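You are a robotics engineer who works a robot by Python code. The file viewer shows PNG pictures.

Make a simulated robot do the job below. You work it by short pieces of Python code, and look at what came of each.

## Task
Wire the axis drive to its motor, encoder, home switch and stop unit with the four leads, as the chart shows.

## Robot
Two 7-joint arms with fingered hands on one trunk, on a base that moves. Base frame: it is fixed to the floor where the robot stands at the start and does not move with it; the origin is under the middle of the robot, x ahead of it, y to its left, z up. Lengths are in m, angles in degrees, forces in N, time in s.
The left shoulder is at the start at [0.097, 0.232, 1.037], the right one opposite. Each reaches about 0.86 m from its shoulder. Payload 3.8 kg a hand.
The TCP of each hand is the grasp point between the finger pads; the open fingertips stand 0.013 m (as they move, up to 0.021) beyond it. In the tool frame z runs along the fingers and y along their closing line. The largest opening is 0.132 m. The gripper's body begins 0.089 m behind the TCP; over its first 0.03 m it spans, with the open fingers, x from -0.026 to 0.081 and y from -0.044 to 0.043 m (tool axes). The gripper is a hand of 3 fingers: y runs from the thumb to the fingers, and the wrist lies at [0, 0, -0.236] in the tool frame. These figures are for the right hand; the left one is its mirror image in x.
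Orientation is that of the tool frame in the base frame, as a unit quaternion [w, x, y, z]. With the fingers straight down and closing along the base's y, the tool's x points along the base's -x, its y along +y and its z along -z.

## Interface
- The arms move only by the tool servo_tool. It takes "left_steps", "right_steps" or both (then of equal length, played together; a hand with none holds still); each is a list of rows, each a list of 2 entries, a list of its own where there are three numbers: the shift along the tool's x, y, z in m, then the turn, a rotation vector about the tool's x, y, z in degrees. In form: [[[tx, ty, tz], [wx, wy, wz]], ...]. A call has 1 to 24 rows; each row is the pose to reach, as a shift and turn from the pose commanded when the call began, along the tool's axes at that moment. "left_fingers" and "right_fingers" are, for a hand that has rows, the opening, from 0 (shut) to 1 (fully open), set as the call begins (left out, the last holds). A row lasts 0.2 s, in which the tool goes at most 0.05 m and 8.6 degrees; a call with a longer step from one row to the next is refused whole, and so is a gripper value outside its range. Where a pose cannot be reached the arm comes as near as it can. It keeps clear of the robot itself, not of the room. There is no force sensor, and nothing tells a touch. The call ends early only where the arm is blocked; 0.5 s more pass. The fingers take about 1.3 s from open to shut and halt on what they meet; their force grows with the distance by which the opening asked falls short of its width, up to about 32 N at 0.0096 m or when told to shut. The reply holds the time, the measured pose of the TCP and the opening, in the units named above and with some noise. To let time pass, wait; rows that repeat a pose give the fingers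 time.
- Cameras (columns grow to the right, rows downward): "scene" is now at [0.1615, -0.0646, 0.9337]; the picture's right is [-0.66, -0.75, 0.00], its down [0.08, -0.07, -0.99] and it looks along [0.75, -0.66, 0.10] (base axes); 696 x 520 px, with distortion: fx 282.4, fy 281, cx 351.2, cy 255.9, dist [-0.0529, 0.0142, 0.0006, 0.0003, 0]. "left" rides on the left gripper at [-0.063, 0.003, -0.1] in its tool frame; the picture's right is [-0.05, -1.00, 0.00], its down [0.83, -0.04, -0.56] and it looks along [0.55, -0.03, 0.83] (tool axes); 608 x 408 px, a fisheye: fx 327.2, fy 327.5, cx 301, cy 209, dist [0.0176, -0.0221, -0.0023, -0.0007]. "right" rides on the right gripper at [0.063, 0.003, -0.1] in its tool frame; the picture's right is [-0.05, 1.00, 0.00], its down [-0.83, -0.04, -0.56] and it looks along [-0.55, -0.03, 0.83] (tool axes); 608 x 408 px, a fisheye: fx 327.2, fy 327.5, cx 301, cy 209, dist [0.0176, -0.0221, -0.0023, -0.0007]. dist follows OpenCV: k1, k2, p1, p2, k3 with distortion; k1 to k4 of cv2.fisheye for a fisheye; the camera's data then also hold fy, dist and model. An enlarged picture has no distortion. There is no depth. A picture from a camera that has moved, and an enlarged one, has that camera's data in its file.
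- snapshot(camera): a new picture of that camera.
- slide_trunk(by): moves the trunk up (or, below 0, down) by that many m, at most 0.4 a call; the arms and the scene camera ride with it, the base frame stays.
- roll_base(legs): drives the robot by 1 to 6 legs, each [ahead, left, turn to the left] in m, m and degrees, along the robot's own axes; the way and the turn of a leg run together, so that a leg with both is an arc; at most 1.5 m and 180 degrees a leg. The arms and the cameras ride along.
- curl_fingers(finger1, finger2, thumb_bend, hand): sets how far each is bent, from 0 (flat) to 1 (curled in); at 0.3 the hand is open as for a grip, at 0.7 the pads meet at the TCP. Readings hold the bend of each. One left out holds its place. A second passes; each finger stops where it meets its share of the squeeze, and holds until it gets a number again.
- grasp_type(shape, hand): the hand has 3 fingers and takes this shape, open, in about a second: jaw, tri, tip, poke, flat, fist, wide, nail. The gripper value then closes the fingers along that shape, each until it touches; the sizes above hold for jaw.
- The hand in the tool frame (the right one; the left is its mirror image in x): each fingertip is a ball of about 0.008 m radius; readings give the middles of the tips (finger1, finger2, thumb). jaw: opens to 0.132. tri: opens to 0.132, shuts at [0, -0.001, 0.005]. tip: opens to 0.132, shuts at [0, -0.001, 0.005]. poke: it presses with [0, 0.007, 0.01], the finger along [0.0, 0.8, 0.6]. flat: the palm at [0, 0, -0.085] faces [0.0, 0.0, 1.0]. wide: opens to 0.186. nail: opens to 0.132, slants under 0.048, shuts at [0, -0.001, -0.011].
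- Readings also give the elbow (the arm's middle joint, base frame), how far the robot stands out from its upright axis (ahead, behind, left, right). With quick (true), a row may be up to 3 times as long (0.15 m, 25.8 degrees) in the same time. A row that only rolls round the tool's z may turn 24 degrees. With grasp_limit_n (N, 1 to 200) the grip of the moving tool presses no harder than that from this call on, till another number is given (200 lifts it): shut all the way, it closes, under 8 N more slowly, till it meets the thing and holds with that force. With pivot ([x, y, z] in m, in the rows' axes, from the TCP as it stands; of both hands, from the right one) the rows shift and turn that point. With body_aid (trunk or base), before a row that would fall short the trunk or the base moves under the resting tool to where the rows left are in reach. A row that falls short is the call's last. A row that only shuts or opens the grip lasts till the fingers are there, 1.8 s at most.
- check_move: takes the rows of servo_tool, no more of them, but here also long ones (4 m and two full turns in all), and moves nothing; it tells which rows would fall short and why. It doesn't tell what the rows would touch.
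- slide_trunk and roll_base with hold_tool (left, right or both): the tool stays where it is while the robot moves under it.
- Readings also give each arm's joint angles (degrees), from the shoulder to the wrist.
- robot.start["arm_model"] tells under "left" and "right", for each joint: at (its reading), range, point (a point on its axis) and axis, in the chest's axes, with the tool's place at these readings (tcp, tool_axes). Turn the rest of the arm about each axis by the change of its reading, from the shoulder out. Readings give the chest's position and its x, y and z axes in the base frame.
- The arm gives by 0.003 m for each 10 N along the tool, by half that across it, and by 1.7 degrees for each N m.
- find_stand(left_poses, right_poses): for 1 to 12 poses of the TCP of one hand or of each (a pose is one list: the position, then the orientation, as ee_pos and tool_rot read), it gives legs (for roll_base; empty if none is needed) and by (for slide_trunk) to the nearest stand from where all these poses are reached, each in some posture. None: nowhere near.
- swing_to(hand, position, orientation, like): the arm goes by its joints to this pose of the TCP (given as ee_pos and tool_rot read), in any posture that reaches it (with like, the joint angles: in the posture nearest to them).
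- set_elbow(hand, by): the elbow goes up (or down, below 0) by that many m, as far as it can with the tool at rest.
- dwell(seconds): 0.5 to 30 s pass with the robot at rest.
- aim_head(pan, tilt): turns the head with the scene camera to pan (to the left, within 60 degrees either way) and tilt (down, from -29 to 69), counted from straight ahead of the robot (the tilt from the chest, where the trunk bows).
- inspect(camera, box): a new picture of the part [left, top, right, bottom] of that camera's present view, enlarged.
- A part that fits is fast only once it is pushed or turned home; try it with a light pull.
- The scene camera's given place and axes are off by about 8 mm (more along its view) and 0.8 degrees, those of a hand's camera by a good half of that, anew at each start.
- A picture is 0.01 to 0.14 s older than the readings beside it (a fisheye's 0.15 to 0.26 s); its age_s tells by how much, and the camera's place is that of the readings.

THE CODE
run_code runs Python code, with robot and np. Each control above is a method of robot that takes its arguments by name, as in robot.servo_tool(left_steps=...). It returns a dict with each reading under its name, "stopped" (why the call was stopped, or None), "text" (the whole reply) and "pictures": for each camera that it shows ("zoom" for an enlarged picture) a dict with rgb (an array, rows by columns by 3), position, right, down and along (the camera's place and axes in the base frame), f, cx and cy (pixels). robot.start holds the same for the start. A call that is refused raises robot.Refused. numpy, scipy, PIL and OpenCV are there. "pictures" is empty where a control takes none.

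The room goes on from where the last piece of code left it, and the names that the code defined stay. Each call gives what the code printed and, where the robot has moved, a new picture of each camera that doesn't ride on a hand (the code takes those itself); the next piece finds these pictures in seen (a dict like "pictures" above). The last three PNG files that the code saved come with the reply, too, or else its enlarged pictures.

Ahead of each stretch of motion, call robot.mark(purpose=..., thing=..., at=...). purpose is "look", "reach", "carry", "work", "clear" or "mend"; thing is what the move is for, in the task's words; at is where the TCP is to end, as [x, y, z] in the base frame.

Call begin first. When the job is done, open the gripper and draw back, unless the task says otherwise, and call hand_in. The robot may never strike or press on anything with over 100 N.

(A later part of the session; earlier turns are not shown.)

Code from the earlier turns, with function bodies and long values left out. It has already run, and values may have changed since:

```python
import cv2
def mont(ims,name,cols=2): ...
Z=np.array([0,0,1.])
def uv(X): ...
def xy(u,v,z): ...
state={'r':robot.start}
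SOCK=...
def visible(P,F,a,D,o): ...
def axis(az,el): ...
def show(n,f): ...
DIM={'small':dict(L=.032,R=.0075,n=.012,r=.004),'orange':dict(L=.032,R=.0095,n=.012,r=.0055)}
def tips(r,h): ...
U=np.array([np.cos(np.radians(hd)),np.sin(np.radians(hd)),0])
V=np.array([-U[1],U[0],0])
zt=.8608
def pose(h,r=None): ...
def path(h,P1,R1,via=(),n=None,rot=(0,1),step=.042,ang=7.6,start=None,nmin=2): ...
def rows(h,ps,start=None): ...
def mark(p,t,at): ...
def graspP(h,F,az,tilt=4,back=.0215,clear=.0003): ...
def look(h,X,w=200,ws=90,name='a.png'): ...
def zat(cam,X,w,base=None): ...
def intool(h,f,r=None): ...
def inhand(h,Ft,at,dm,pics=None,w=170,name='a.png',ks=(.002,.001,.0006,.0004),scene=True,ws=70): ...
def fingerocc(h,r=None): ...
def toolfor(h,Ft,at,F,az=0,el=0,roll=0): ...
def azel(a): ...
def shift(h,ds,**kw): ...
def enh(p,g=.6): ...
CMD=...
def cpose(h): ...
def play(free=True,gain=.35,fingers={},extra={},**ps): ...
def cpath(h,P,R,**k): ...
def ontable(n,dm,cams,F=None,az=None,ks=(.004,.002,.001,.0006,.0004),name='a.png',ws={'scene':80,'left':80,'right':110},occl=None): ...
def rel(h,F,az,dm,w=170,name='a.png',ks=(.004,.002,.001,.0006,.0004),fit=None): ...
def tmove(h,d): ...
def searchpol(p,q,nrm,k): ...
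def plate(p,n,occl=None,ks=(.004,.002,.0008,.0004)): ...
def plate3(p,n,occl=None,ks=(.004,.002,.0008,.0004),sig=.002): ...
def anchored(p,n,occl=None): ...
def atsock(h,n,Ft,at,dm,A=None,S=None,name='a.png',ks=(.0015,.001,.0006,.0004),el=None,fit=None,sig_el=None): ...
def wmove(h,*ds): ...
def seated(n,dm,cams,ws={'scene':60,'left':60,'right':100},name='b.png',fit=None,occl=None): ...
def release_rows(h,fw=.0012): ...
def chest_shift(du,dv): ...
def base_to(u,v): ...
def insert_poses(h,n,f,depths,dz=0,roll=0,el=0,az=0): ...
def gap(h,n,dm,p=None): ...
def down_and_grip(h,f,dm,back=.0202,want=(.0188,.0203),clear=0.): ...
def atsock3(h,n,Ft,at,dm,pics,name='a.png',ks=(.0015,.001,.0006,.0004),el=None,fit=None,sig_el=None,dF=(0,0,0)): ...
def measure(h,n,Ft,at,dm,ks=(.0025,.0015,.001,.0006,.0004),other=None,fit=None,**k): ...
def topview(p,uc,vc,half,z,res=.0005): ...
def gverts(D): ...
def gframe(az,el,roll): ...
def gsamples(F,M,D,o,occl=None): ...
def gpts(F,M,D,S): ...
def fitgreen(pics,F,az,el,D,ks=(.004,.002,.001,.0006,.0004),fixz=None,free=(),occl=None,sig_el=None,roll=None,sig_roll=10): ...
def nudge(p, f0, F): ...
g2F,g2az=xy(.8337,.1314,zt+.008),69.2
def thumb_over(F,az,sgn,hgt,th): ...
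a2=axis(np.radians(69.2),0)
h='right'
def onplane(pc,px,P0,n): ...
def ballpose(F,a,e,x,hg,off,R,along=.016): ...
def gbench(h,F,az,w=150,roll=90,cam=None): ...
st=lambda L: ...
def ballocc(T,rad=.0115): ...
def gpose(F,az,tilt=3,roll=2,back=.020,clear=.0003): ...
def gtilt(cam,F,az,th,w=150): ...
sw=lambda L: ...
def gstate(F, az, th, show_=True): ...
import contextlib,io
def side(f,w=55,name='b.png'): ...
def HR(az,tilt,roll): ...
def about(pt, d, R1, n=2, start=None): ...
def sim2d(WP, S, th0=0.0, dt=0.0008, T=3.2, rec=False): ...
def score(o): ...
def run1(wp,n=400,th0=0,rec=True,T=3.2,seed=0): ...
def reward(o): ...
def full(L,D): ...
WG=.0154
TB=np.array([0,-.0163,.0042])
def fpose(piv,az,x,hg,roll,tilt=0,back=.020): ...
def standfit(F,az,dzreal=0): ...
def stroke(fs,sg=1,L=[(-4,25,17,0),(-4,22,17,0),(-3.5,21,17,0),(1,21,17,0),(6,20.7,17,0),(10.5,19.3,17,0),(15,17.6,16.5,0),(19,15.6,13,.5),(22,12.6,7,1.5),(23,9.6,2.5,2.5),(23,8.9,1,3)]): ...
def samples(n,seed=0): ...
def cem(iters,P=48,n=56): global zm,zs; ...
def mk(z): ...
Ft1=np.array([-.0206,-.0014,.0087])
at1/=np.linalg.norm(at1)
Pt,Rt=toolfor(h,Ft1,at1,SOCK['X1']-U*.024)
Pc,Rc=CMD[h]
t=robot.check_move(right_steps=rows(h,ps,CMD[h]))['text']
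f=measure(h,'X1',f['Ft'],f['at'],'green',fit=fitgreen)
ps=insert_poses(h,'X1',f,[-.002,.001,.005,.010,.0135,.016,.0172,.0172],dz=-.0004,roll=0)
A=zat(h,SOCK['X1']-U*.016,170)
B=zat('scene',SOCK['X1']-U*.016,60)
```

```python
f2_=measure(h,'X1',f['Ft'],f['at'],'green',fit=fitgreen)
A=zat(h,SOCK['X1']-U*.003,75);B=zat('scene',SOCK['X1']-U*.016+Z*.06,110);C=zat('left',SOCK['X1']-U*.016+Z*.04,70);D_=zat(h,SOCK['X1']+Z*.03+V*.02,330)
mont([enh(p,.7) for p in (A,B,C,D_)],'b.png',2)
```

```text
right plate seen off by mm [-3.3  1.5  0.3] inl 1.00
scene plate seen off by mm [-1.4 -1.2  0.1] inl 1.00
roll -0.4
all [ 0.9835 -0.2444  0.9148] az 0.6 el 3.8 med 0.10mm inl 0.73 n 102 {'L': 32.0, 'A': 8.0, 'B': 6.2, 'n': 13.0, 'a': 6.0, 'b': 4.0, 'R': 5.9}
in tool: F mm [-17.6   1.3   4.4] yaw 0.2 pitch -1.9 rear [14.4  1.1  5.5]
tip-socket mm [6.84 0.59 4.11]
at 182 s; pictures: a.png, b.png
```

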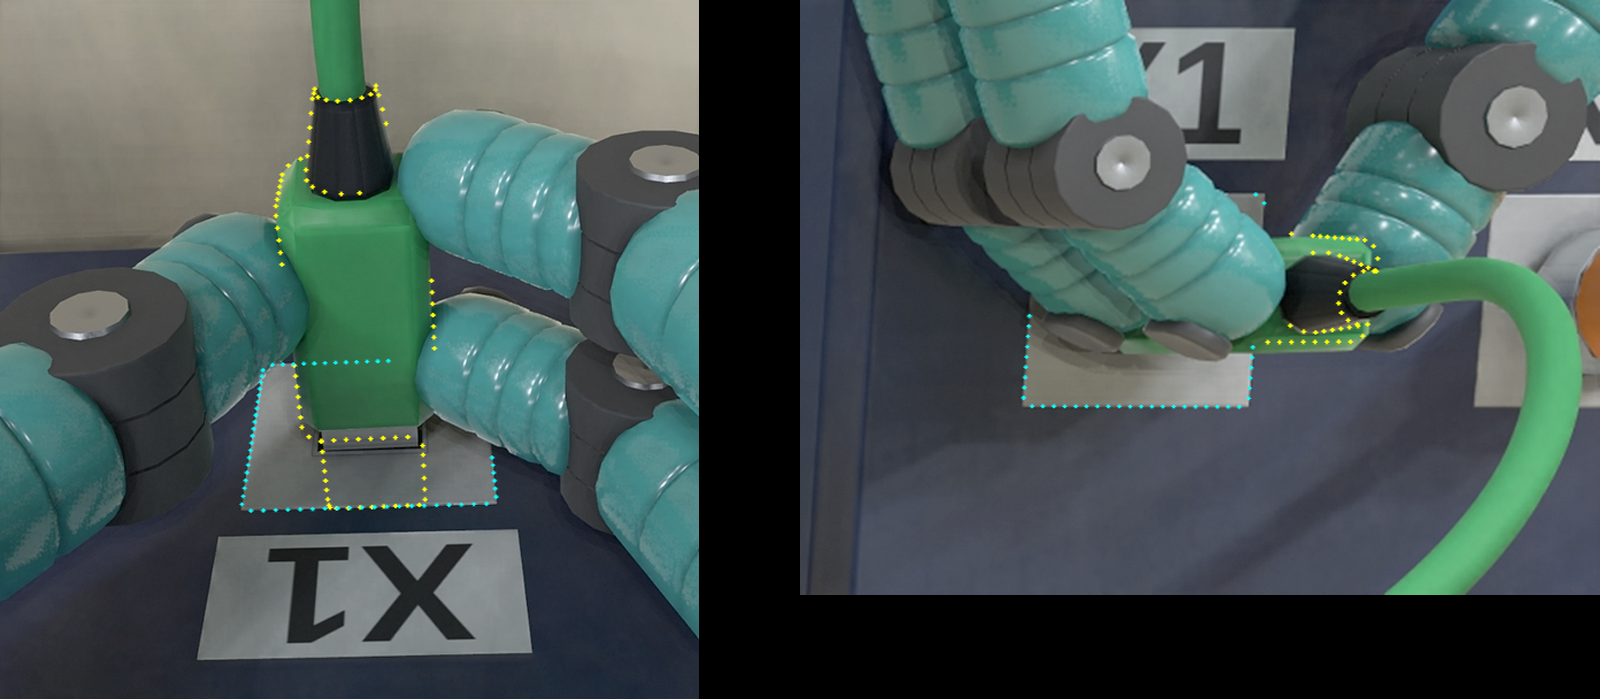

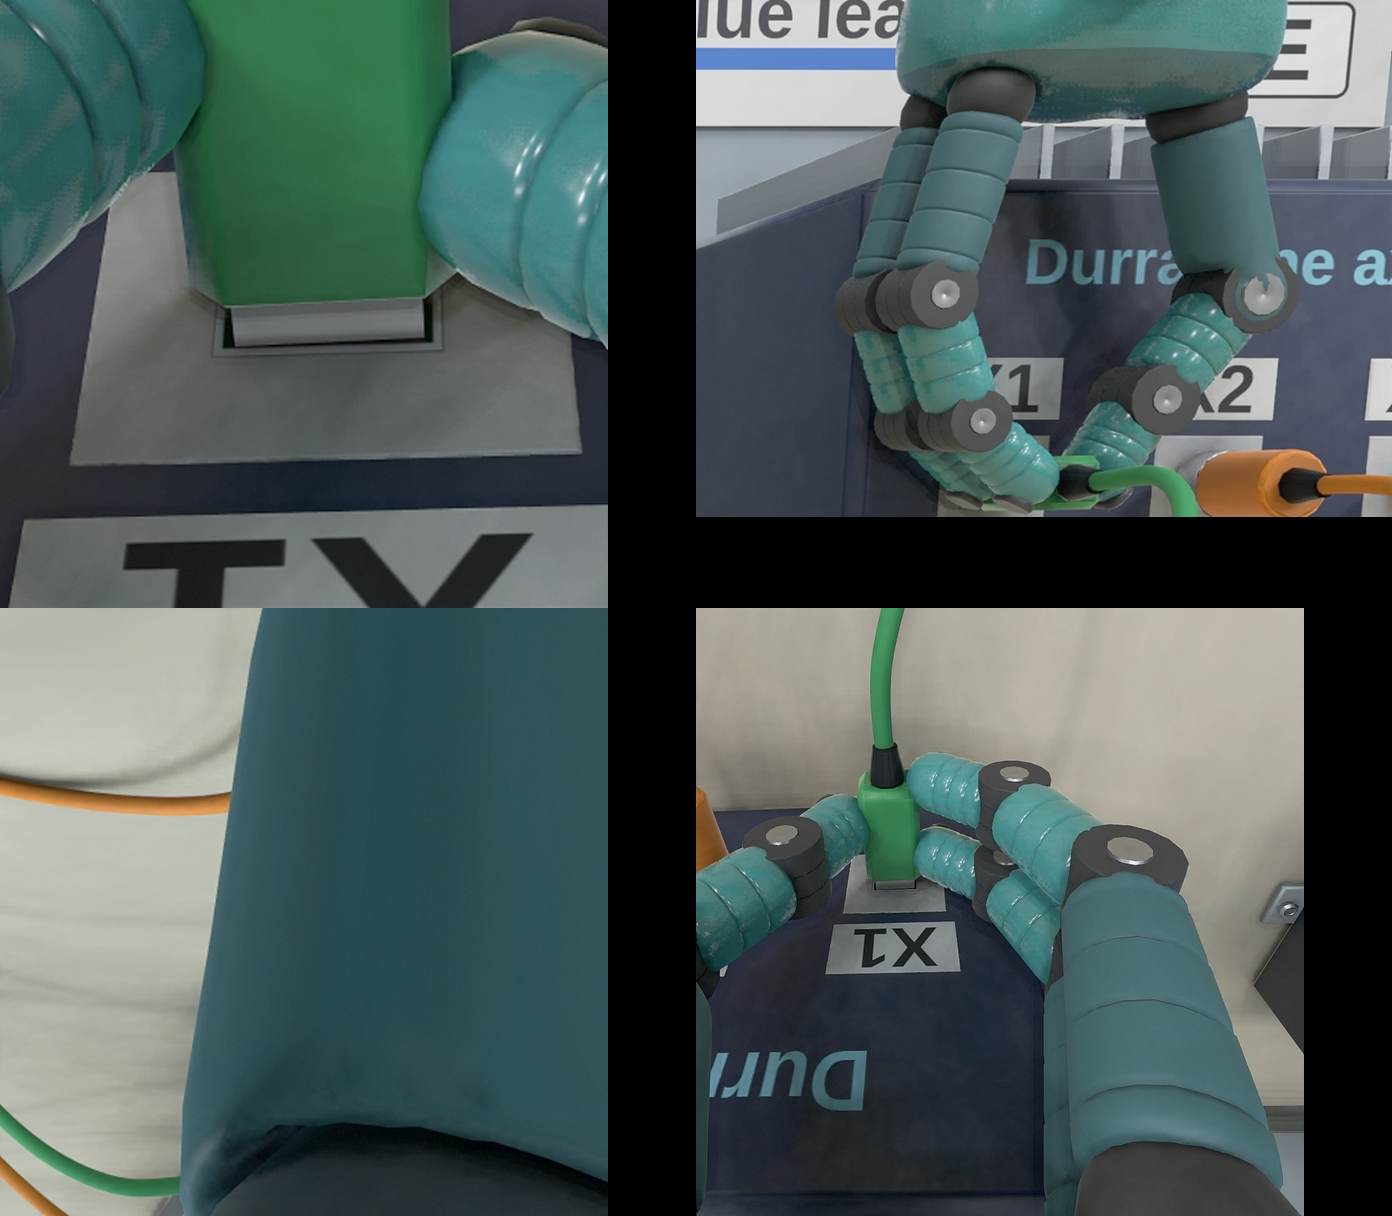

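View /workdir/runs/start0/b.png

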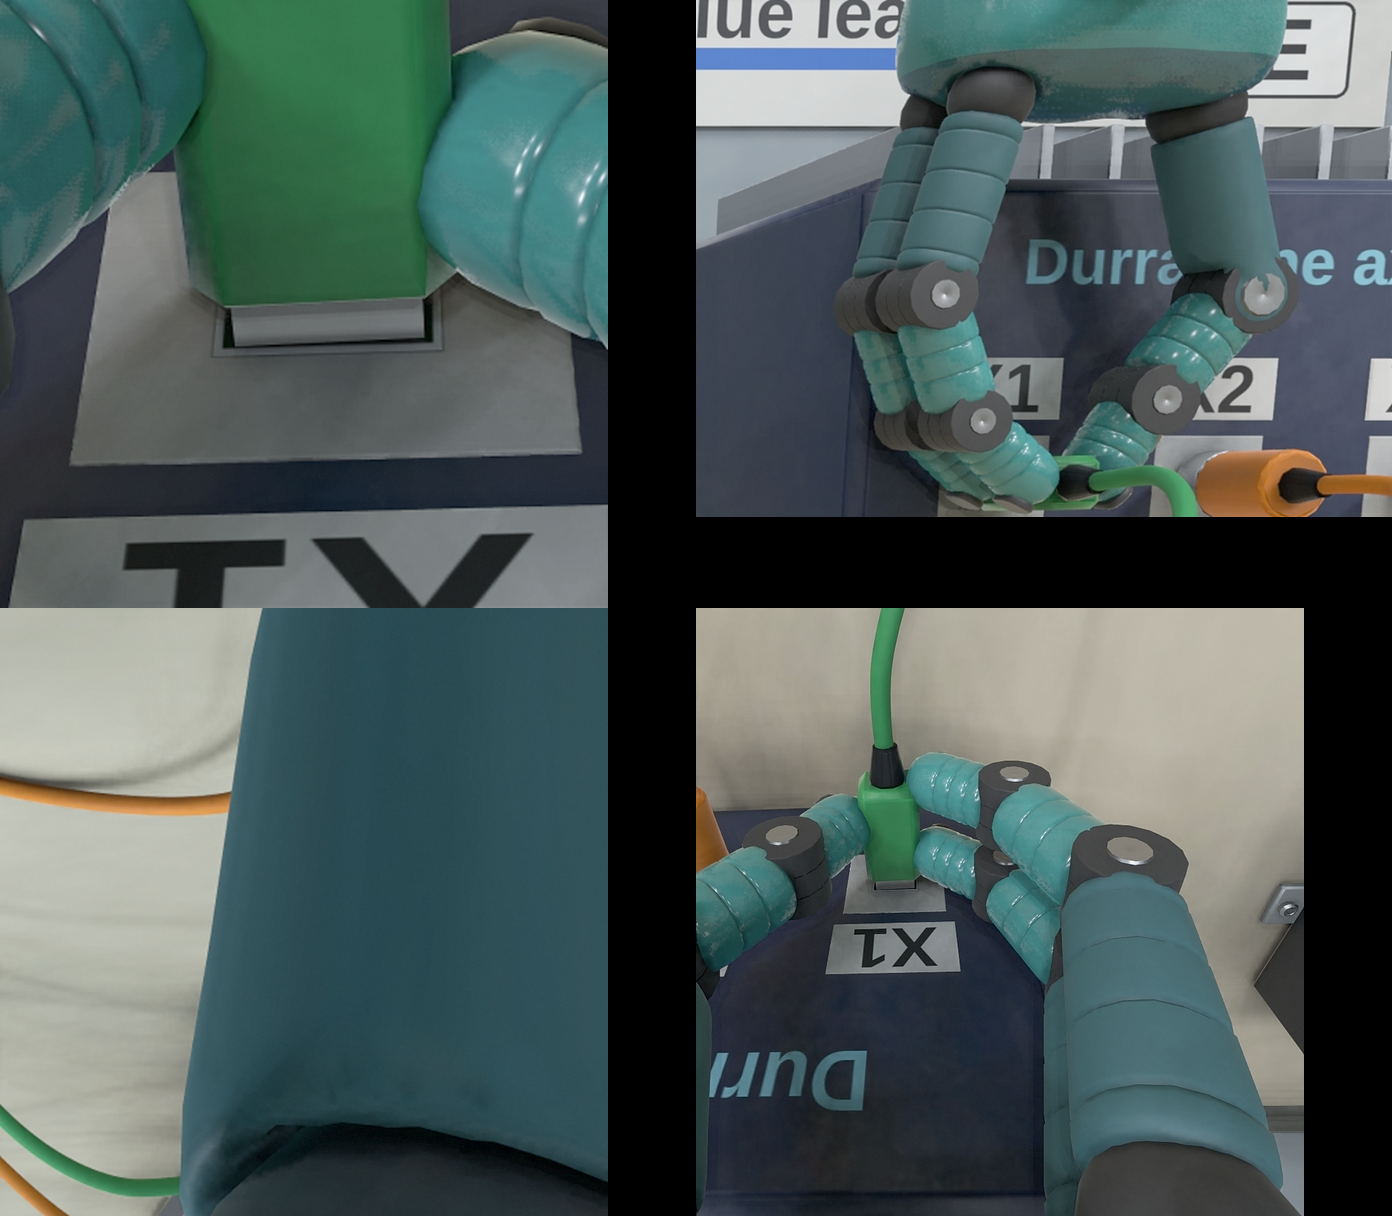

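```python
ps=wmove(h,(.0006,0,-.0006),(.0015,0,-.0008),(.0024,0,-.0008),(.0024,0,-.0008))
r=play(right=ps,free=False)
A=zat(h,SOCK['X1']-U*.016,170);B=zat('scene',SOCK['X1']-U*.016,60)
mont([cv2.resize(enh(p,.7),None,fx=1.15,fy=1.15,interpolation=cv2.INTER_CUBIC) for p in (A,B)],'b.png',2)
```

```text
t 182.8 stopped None
right [ 0.9653 -0.2441  0.9171] az 0.52 tilt 2.09 roll 0.08 w 0.0121 [142.4, 62.1, -111.7, 64.7, -61.0, 83.7, 115.0] [[0.0117, 0.0128, 0.0045], [-0.0121, 0.0117, 0.0048], [0.0, -0.0139, 0.0033]]
right off aim mm [-8.8 -0.6  0.6] deg [-0.08  0.46  0.07]
at 183 s; pictures: scene, b.png
```

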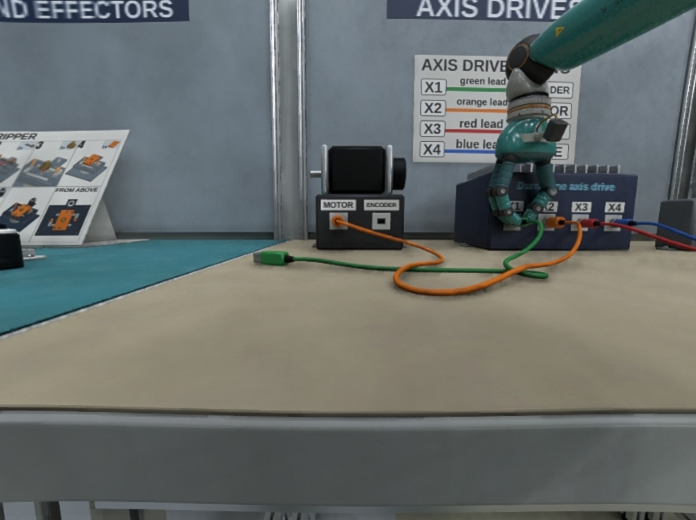

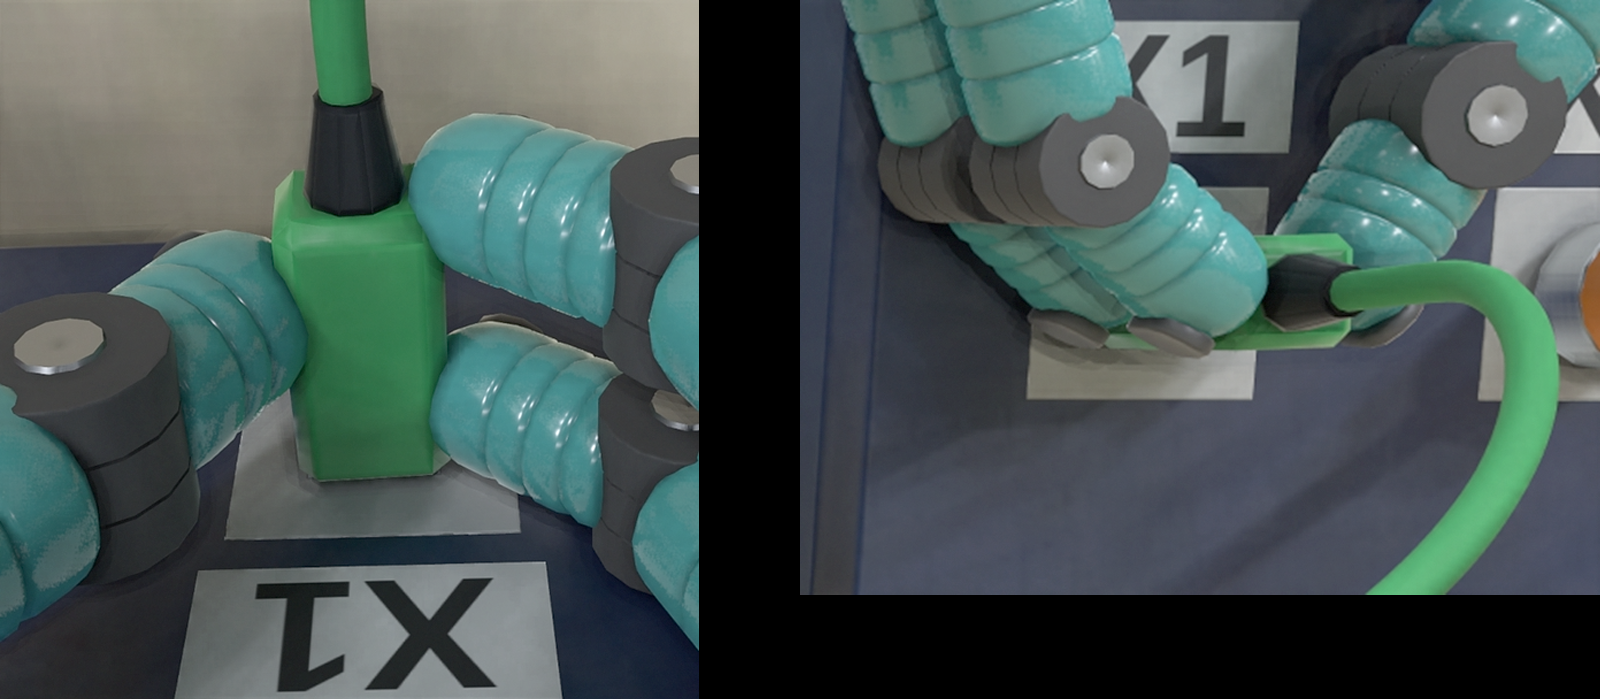

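```python
def ggap(n,w=75,name='b.png'):
    A=anchored(zat(h,SOCK[n]-U*.010,150),n,lambda P,o:fingerocc(h)(P,o)|~visible(P-U*1e-4,SOCK[n],U,dict(DIM['small'],R=.0095),o))
    oc=lambda P,o:((P-SOCK[n])@U>-.0002)|fingerocc(h)(P+A['x'],o+A['x'])
    f=fitgreen([A],SOCK[n]-U*.0005,0,0,DIM['green'],ks=(.002,.001,.0006,.0004),occl=oc,sig_el=1,fixz=SOCK[n][2],roll=0,sig_roll=3);show(n,f);print('face-socket mm',np.round(uv(f['F']-SOCK[n])*1000,2))
    B=zat(h,SOCK[n]-U*.003,w);mont([enh(dict(rgb=f['ims'][0]),.7),enh(B,.7)],name,2);return f
g0=ggap('X1')
ps=wmove(h,(-.004,0,.0002),(-.008,0,.0003),(-.010,0,.0003),(-.010,0,.0003))
mark('work','green lead plug in X1 (light pull)',ps[-1][0])
r=play(right=ps,free=False)
g1_=ggap('X1',name='c.png')
```

```text
right plate seen off by mm [-2.4  1.3 -0.6] inl 0.98
roll -0.6
X1 [ 0.9886 -0.2447  0.9115] az 0.4 el -0.1 med 0.07mm inl 0.87 n 46 {'L': 32.0, 'A': 8.0, 'B': 6.2, 'n': 13.0, 'a': 6.0, 'b': 4.0, 'R': 5.9}
face-socket mm [ 0.04  0.16 -0.  ]
t 183.7 stopped None
right [ 0.9648 -0.2449  0.9178] az 0.52 tilt 2.81 roll -0.00 w 0.0121 [143.1, 63.5, -111.8, 67.5, -61.7, 82.6, 116.5] [[0.0122, 0.0117, 0.0049], [-0.0121, 0.0117, 0.0048], [0.0, -0.0139, 0.0033]]
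right off aim mm [ 0.8 -1.5  1. ] deg [ 0.   -0.26  0.07]
right plate seen off by mm [-2.   0.5 -0.6] inl 1.00
roll -0.5
X1 [ 0.9886 -0.2446  0.9115] az 0.0 el 0.0 med 0.07mm inl 0.91 n 44 {'L': 32.0, 'A': 8.0, 'B': 6.2, 'n': 13.0, 'a': 6.0, 'b': 4.0, 'R': 5.9}
face-socket mm [-0.03  0.25 -0.  ]
at 184 s; pictures: scene, b.png, c.png
```

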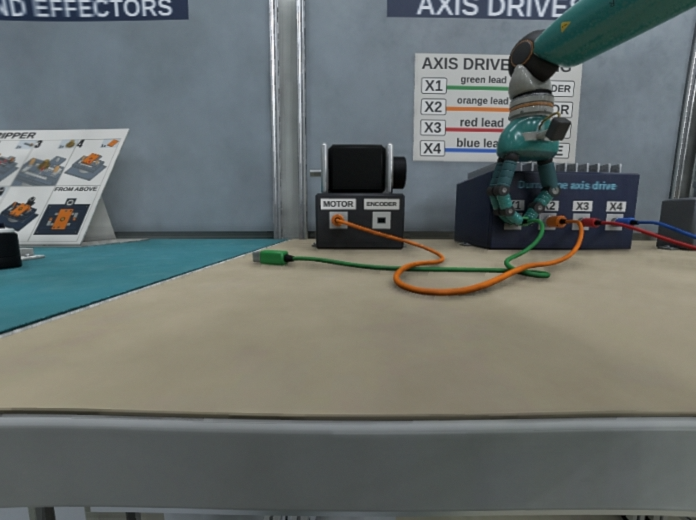

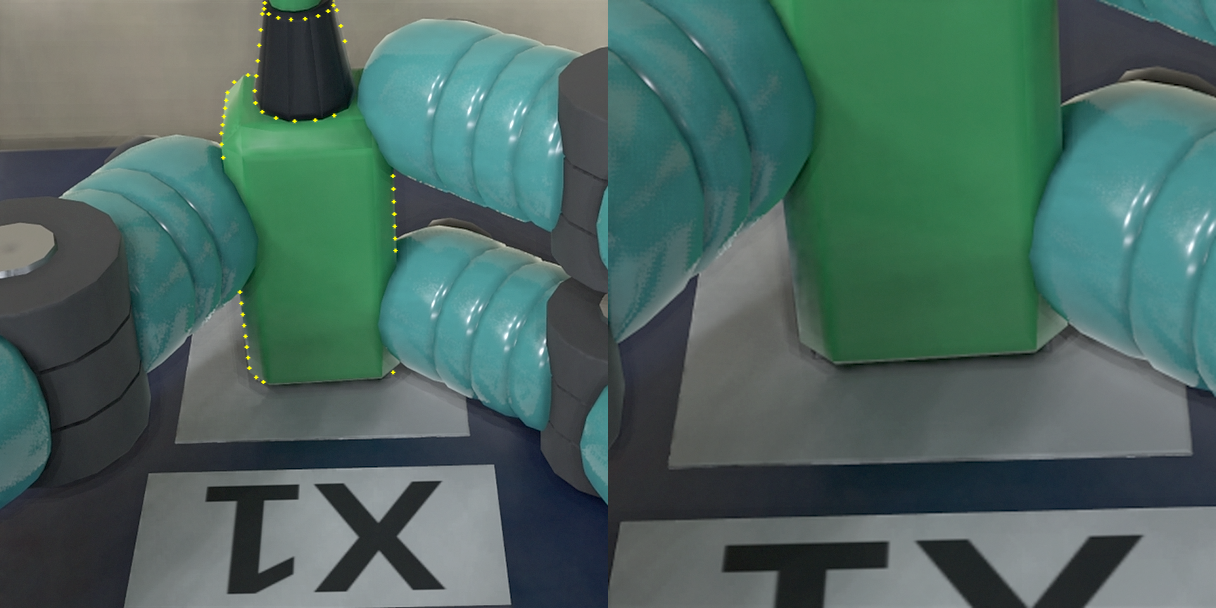

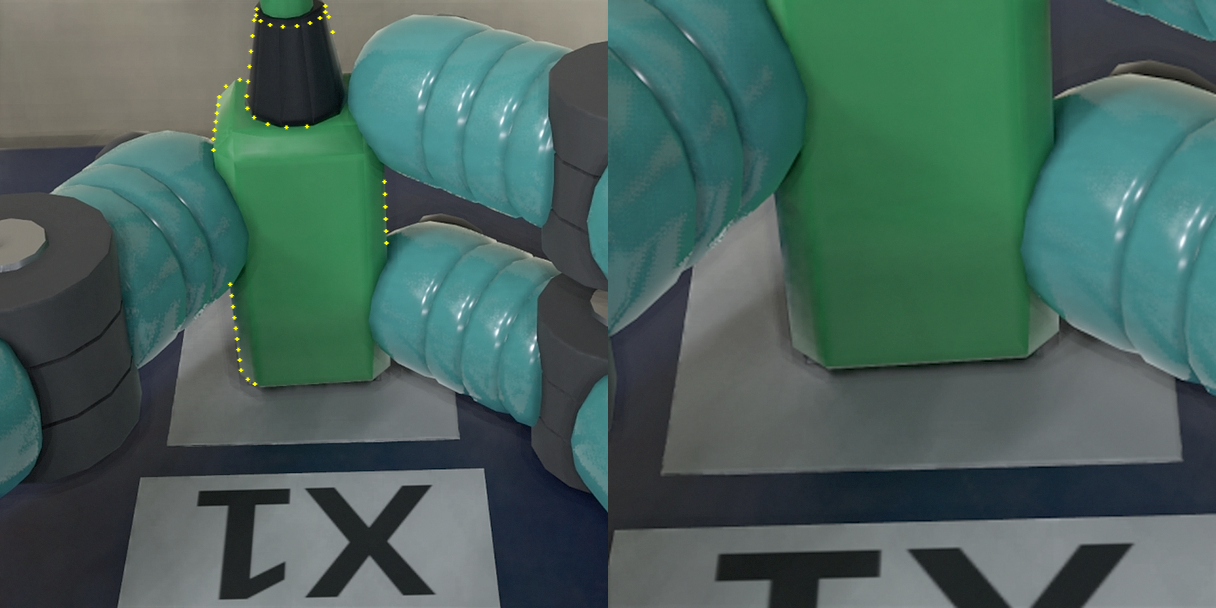

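```python
A=zat('left',g2F-a2*.014,60);fl=fitgreen([A],g2F,69.2,0,DIM['green'],fixz=zt+.008,sig_el=.1,roll=90,sig_roll=3);show('left',fl)
B=zat('scene',g2F-a2*.014,60);fsn=fitgreen([B],fl['F'],fl['az'],0,DIM['green'],sig_el=1,roll=90,sig_roll=3);show('scene',fsn)
mont(fl['ims']+fsn['ims'],'b.png',2)
def tpose(piv,az,x,hg,roll,tilt=0,back=.020):
    a=axis(np.radians(az),0);e=-np.cross(Z,a);R=HR(az,tilt,-roll+1.8)
    B=piv-a*back+e*x/1000;B=B+Z*(zt+hg/1000-B[2]);return B-R@TB,R
az2=fl['az'];e2=-np.cross(Z,axis(np.radians(az2),0));piv2=fl['F']+e2*.0062
Ps,Rs=tpose(piv2,az2,-4,29.5,17)
p1=release_rows(h);p1+=[(p1[-1][0]+xy(-.012,.006,.012),p1[-1][1])]
p2=path(h,Ps,Rs,via=[p1[-1][0]+xy(-.07,.04,.015),Ps+xy(0,-.02,.075)],start=p1[-1],rot=(.05,.9),step=.045,ang=8.2)
for p,R in p2: print(np.round(uv(p),3),end='')
print(len(p1),len(p2));print(robot.check_move(right_steps=rows(h,p1+p2,CMD[h]))['text'][:300])
```

```text
roll 90.4
left [0.8343 0.1318 0.8689] az 69.2 el -0.0 med 0.09mm inl 0.84 n 116 {'L': 32.0, 'A': 8.0, 'B': 6.2, 'n': 13.0, 'a': 6.0, 'b': 4.0, 'R': 5.9}
roll 88.9
scene [0.8295 0.1301 0.8697] az 67.8 el -0.4 med 0.05mm inl 0.83 n 115 {'L': 32.0, 'A': 8.0, 'B': 6.2, 'n': 13.0, 'a': 6.0, 'b': 4.0, 'R': 5.9}
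[ 0.935 -0.231  0.953][ 0.918 -0.21   0.956][ 0.899 -0.178  0.958][ 0.884 -0.145  0.959][ 0.871 -0.11   0.958][ 0.86  -0.075  0.956][ 0.849 -0.039  0.953][ 0.839 -0.004  0.948][0.831 0.031 0.941][0.823 0.066 0.931][0.816 0.099 0.915][0.814 0.115 0.898][0.813 0.118 0.89 ]5 13
every row is in reach
right fingertips at the last pose, as now bent (base frame): [[0.775, -0.223, 0.882], [0.792, -0.206, 0.882], [0.801, -0.232, 0.891]]
at 184 s; pictures: scene, b.png
```

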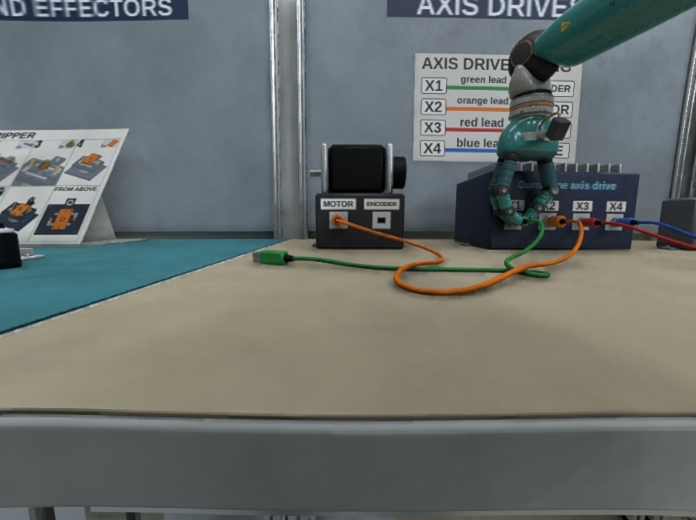

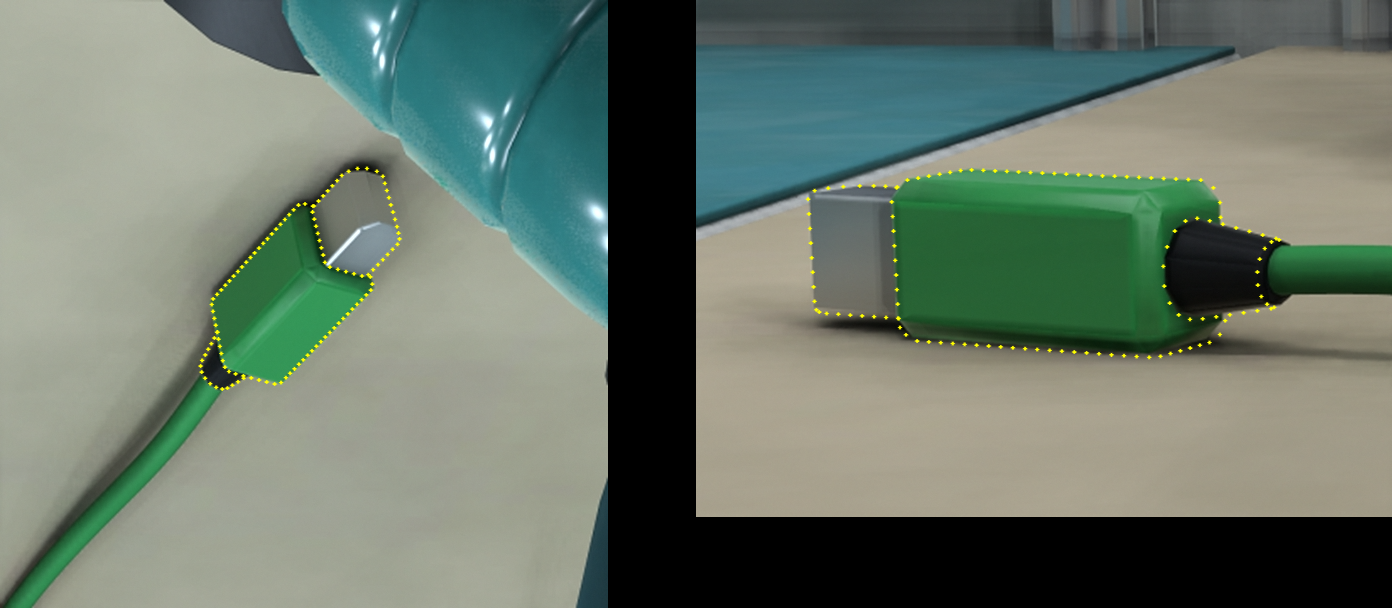

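```python
mark('clear','green lead plug in X1',p1[-1][0])
r=play(right=p1,fingers={'right':.2},free=False)
mark('reach','green lead plug (other end)',Ps)
r=play(right=p2+[p2[-1]],fingers={'right':WG/.132},gain=.5,extra=dict(grasp_limit_n=8))
fs2=standfit(fl['F'],az2);fs2['roll']=90;g=side(fs2,62)
mont(fs2['ims'],'a.png',1)
```

```text
t 185.2 stopped None
right [ 0.9444 -0.2365  0.9518] az 0.41 tilt 2.67 roll 0.09 w 0.0253 [147.8, 65.3, -112.5, 71.3, -60.7, 85.4, 119.0] [[0.012, 0.0206, 0.0057], [-0.0118, 0.0206, 0.0054], [-0.0004, -0.022, 0.0034]]
right off aim mm [0.2 0.9 1. ] deg [-0.09 -0.12  0.18]
t 188.2 stopped None
right [0.8122 0.1174 0.8894] az 68.76 tilt -0.31 roll -15.53 w 0.0160 [150.5, 26.0, -99.3, 87.1, -73.2, 77.8, 108.6] [[0.012, 0.0158, 0.0061], [-0.012, 0.0154, 0.0045], [0.0006, -0.0163, 0.0043]]
right off aim mm [-1.3 -0.9 -0.8] deg [0.33 0.42 0.33]
roll 90.0
right [0.8331 0.131  0.8689] az 68.9 el -0.0 med 0.09mm inl 0.77 n 82 {'L': 32.0, 'A': 8.0, 'B': 6.2, 'n': 13.0, 'a': 6.0, 'b': 4.0, 'R': 5.9}
in tool: F mm [-20.4  -8.6  23.6] yaw 0.1 pitch -0.3 rear [11.6 -8.6 23.7]
by aim [0.8337 0.1316 0.8693] 69.14554650842675
roll 87.9
scene [0.8378 0.1329 0.8688] az 69.9 el -0.0 med 0.03mm inl 0.87 n 75 {'L': 32.0, 'A': 8.0, 'B': 6.2, 'n': 13.0, 'a': 6.0, 'b': 4.0, 'R': 5.9}
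16.27597291458755 px/mm
at 188 s; pictures: scene, b.png, a.png
```

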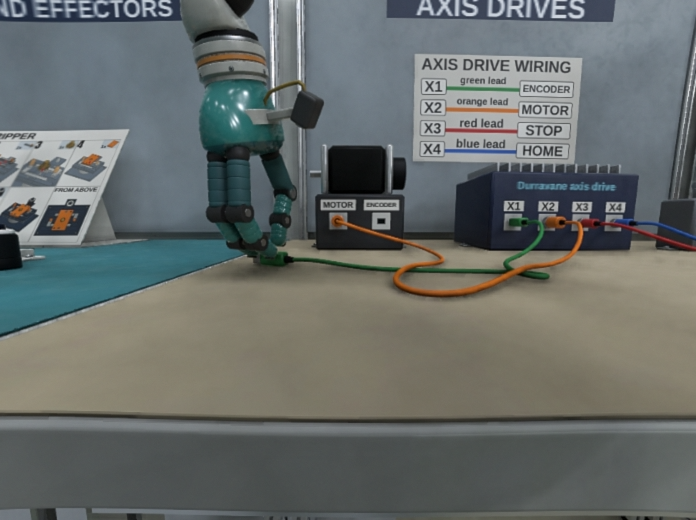

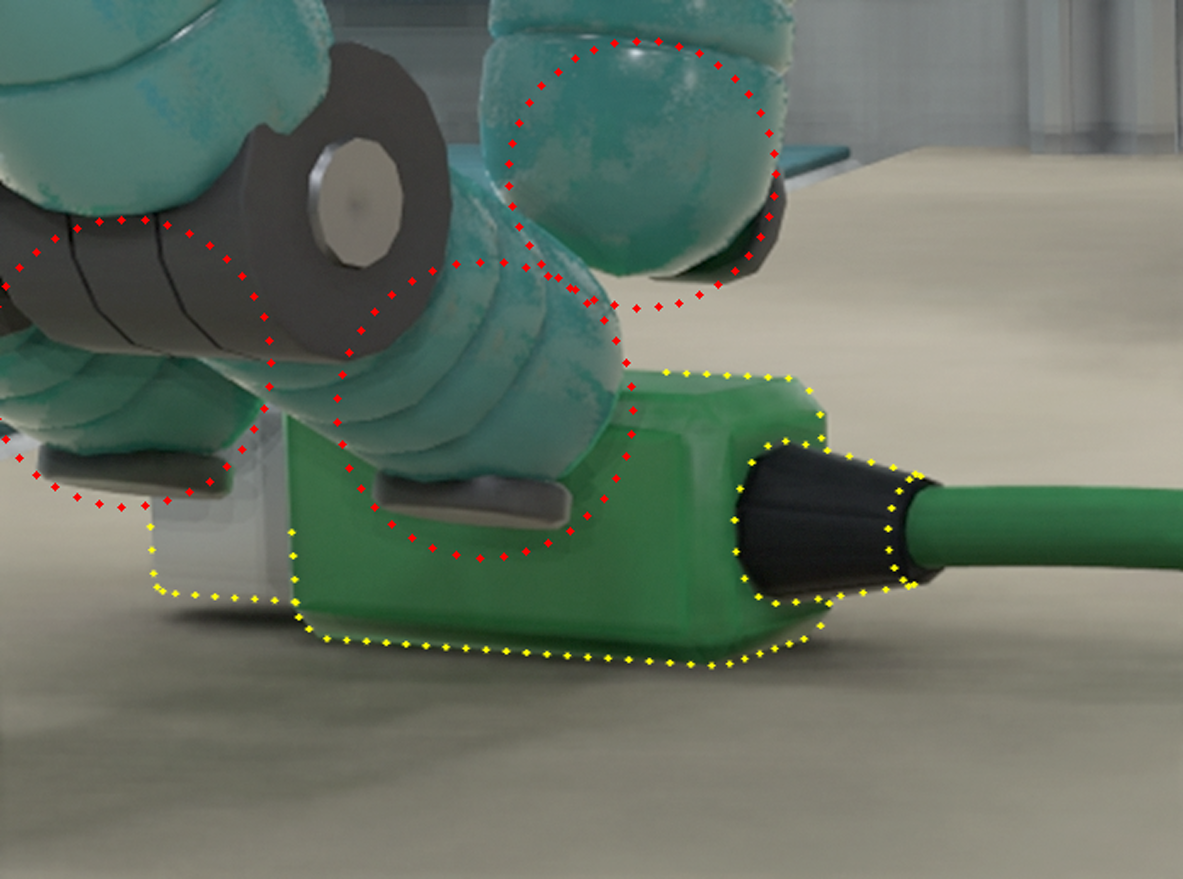

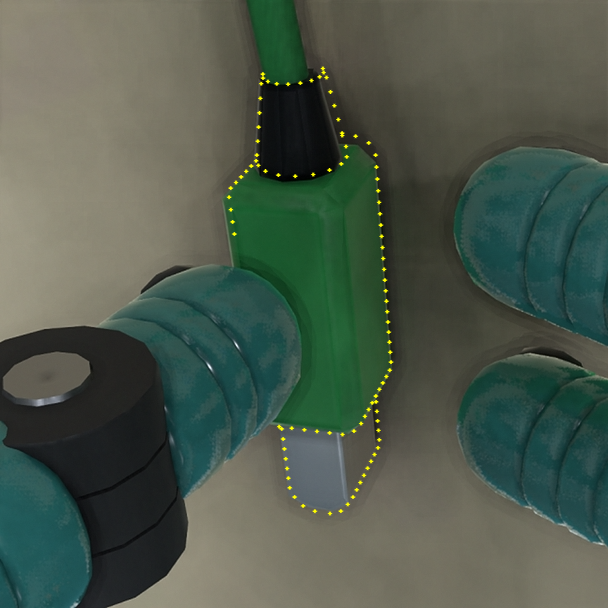

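```python
CMD[h]=(CMD[h][0]+Z*.0007,CMD[h][1])
fs2=standfit(fs2['F'],68.9,-.0011)
az2=fs2['azc'];e2=-np.cross(Z,axis(np.radians(az2),0));piv2=fs2['Fc']+e2*.0062
ps=[tpose(piv2,az2,x,hg,ro,ti,back=.0200) for x,hg,ro,ti in [(-4,25,17,0),(-4,22,17,0),(-3.5,20.7,17,0),(1,20.5,17,0),(6,20.2,17,0),(10.5,19,16.5,0)]]
mark('work','green lead plug (roll it into the grip)',tpose(piv2,az2,24,8.7,0,3)[0])
r=play(right=ps,free=False)
def gstate2(F,az,th):
    # as gstate, for a plug rolled away from the robot
    pr=zat('right',F-axis(np.radians(az),0)*.014,150);pl=zat('left',F-axis(np.radians(az),0)*.014,60);sc=zat('scene',F-axis(np.radians(az),0)*.014+Z*.003,60);out=[]
    for A in (pr,pl):
        t_=th;F_=F.copy();az_=az
        for it in range(3):
            t=np.radians(t_);hz=zt+8*abs(np.cos(t))/1000+6.2*np.sin(t)/1000;F_[2]=hz
            with contextlib.redirect_stdout(io.StringIO()): f=fitgreen([A],F_,az_,0,DIM['green'],fixz=hz,sig_el=.1,roll=t_-90,sig_roll=30,occl=fingerocc(h),ks=(.004,.002,.001,.0006,.0004) if it==0 else (.001,.0006,.0004))
            t_=90+f['roll'];F_=f['F'].copy();az_=f['az']
        f['th']=t_;out.append(f);show('th %.1f'%t_,f);intool(h,f)
        a=f['a'];e=-np.cross(Z,a);t=np.radians(t_);piv=f['F']-e*(8*np.sin(t)-6.2*np.cos(t))/1000;f['piv']=piv-Z*(piv[2]-zt);f['e']=e
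        T=tips(state['r'],h)[0];print('  tips (back,x,h) mm',[np.round([-(p-piv)@a*1000,(p-piv)@e*1000,(p[2]-zt)*1000],1).tolist() for p in T])
    mont([enh(sc,.8)]+out[0]['ims']+out[1]['ims'],'a.png',3);return out
fa,fb=gstate2(fs2['F']+e2*.007,69,38)
```

```text
roll 90.0
right [0.8336 0.1314 0.8678] az 69.1 el 0.0 med 0.04mm inl 0.78 n 79 {'L': 32.0, 'A': 8.0, 'B': 6.2, 'n': 13.0, 'a': 6.0, 'b': 4.0, 'R': 5.9}
in tool: F mm [-20.9  -8.6  24.7] yaw 0.3 pitch -0.4 rear [11.1 -8.8 24.9]
by aim [0.8342 0.132  0.8689] 69.32442288341221
t 189.8 stopped None
right [0.8283 0.1144 0.8812] az 69.30 tilt 0.24 roll -14.92 w 0.0134 [148.7, 26.6, -99.8, 85.3, -74.1, 76.9, 105.9] [[0.012, 0.0158, 0.0061], [-0.012, 0.0154, 0.0045], [0.0005, -0.017, 0.0049]]
right off aim mm [1.3 1.  1.4] deg [ 0.22 -0.23  0.08]
th 45.0 [0.8394 0.1285 0.8709] az 69.1 el 0.0 med 0.06mm inl 0.82 n 97 {'L': 32.0, 'A': 8.0, 'B': 6.2, 'n': 13.0, 'a': 6.0, 'b': 4.0, 'R': 5.9}
in tool: F mm [-17.1  -2.6  11.4] yaw -0.1 pitch 0.3 rear [14.9 -2.5 11.2]
  tips (back,x,h) mm [[29.2, -17.8, 10.3], [5.2, -17.9, 12.0], [17.6, 13.6, 19.9]]
th 46.0 [0.8413 0.1302 0.8709] az 69.4 el 0.0 med 0.09mm inl 0.94 n 97 {'L': 32.0, 'A': 8.0, 'B': 6.2, 'n': 13.0, 'a': 6.0, 'b': 4.0, 'R': 5.9}
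in tool: F mm [-19.3  -3.7  11.7] yaw 0.2 pitch 0.2 rear [12.7 -3.8 11.6]
  tips (back,x,h) mm [[31.3, -18.9, 10.3], [7.3, -18.9, 12.0], [19.9, 12.5, 19.9]]
at 190 s; pictures: scene
```

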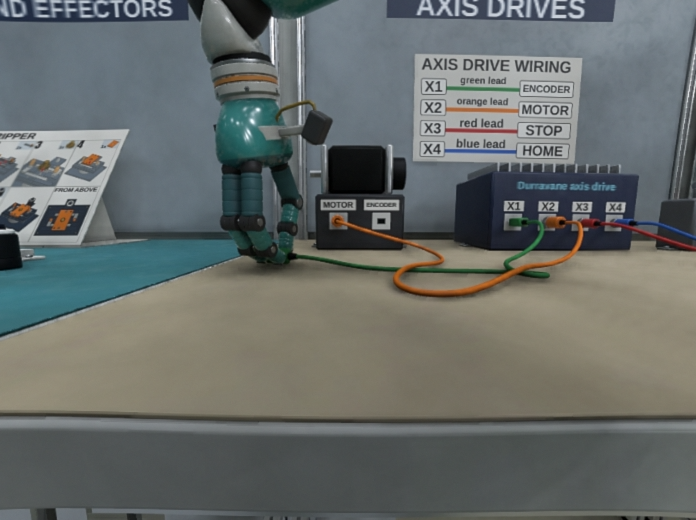

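View /workdir/runs/start0/a.png

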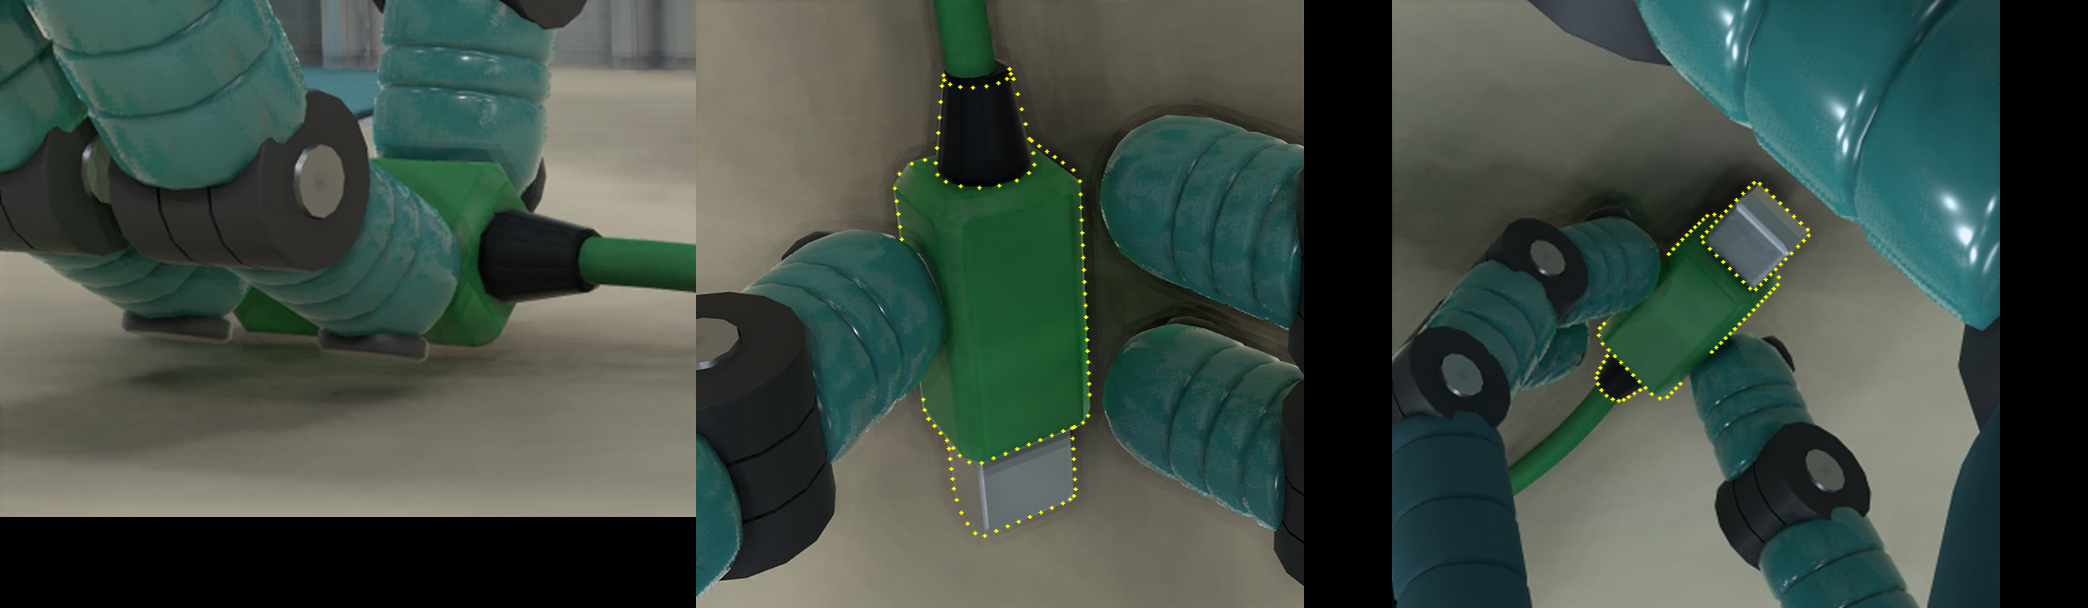

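```python
A=zat(h,fa['F']-fa['a']*.014,150)
f=fitgreen([A],fa['F'],fa['az'],0,DIM['green'],sig_el=.1,roll=-45,sig_roll=5,occl=fingerocc(h),ks=(.001,.0006,.0004));show('free z',f);intool(h,f)
g=side(fb,62);print(uv(pose(h)[0]-CMD[h][0])*1000)
```

```text
roll -45.2
free z [0.8394 0.1285 0.8709] az 69.1 el 0.0 med 0.10mm inl 0.83 n 95 {'L': 32.0, 'A': 8.0, 'B': 6.2, 'n': 13.0, 'a': 6.0, 'b': 4.0, 'R': 5.9}
in tool: F mm [-17.1  -2.6  11.4] yaw -0.1 pitch 0.3 rear [14.9 -2.5 11.3]
roll -46.3
scene [0.841  0.13   0.8719] az 72.1 el 0.1 med 0.04mm inl 0.98 n 42 {'L': 32.0, 'A': 8.0, 'B': 6.2, 'n': 13.0, 'a': 6.0, 'b': 4.0, 'R': 5.9}
15.90856783419465 px/mm
[1.2882 1.0257 1.3807]
at 190 s; pictures: b.png
```

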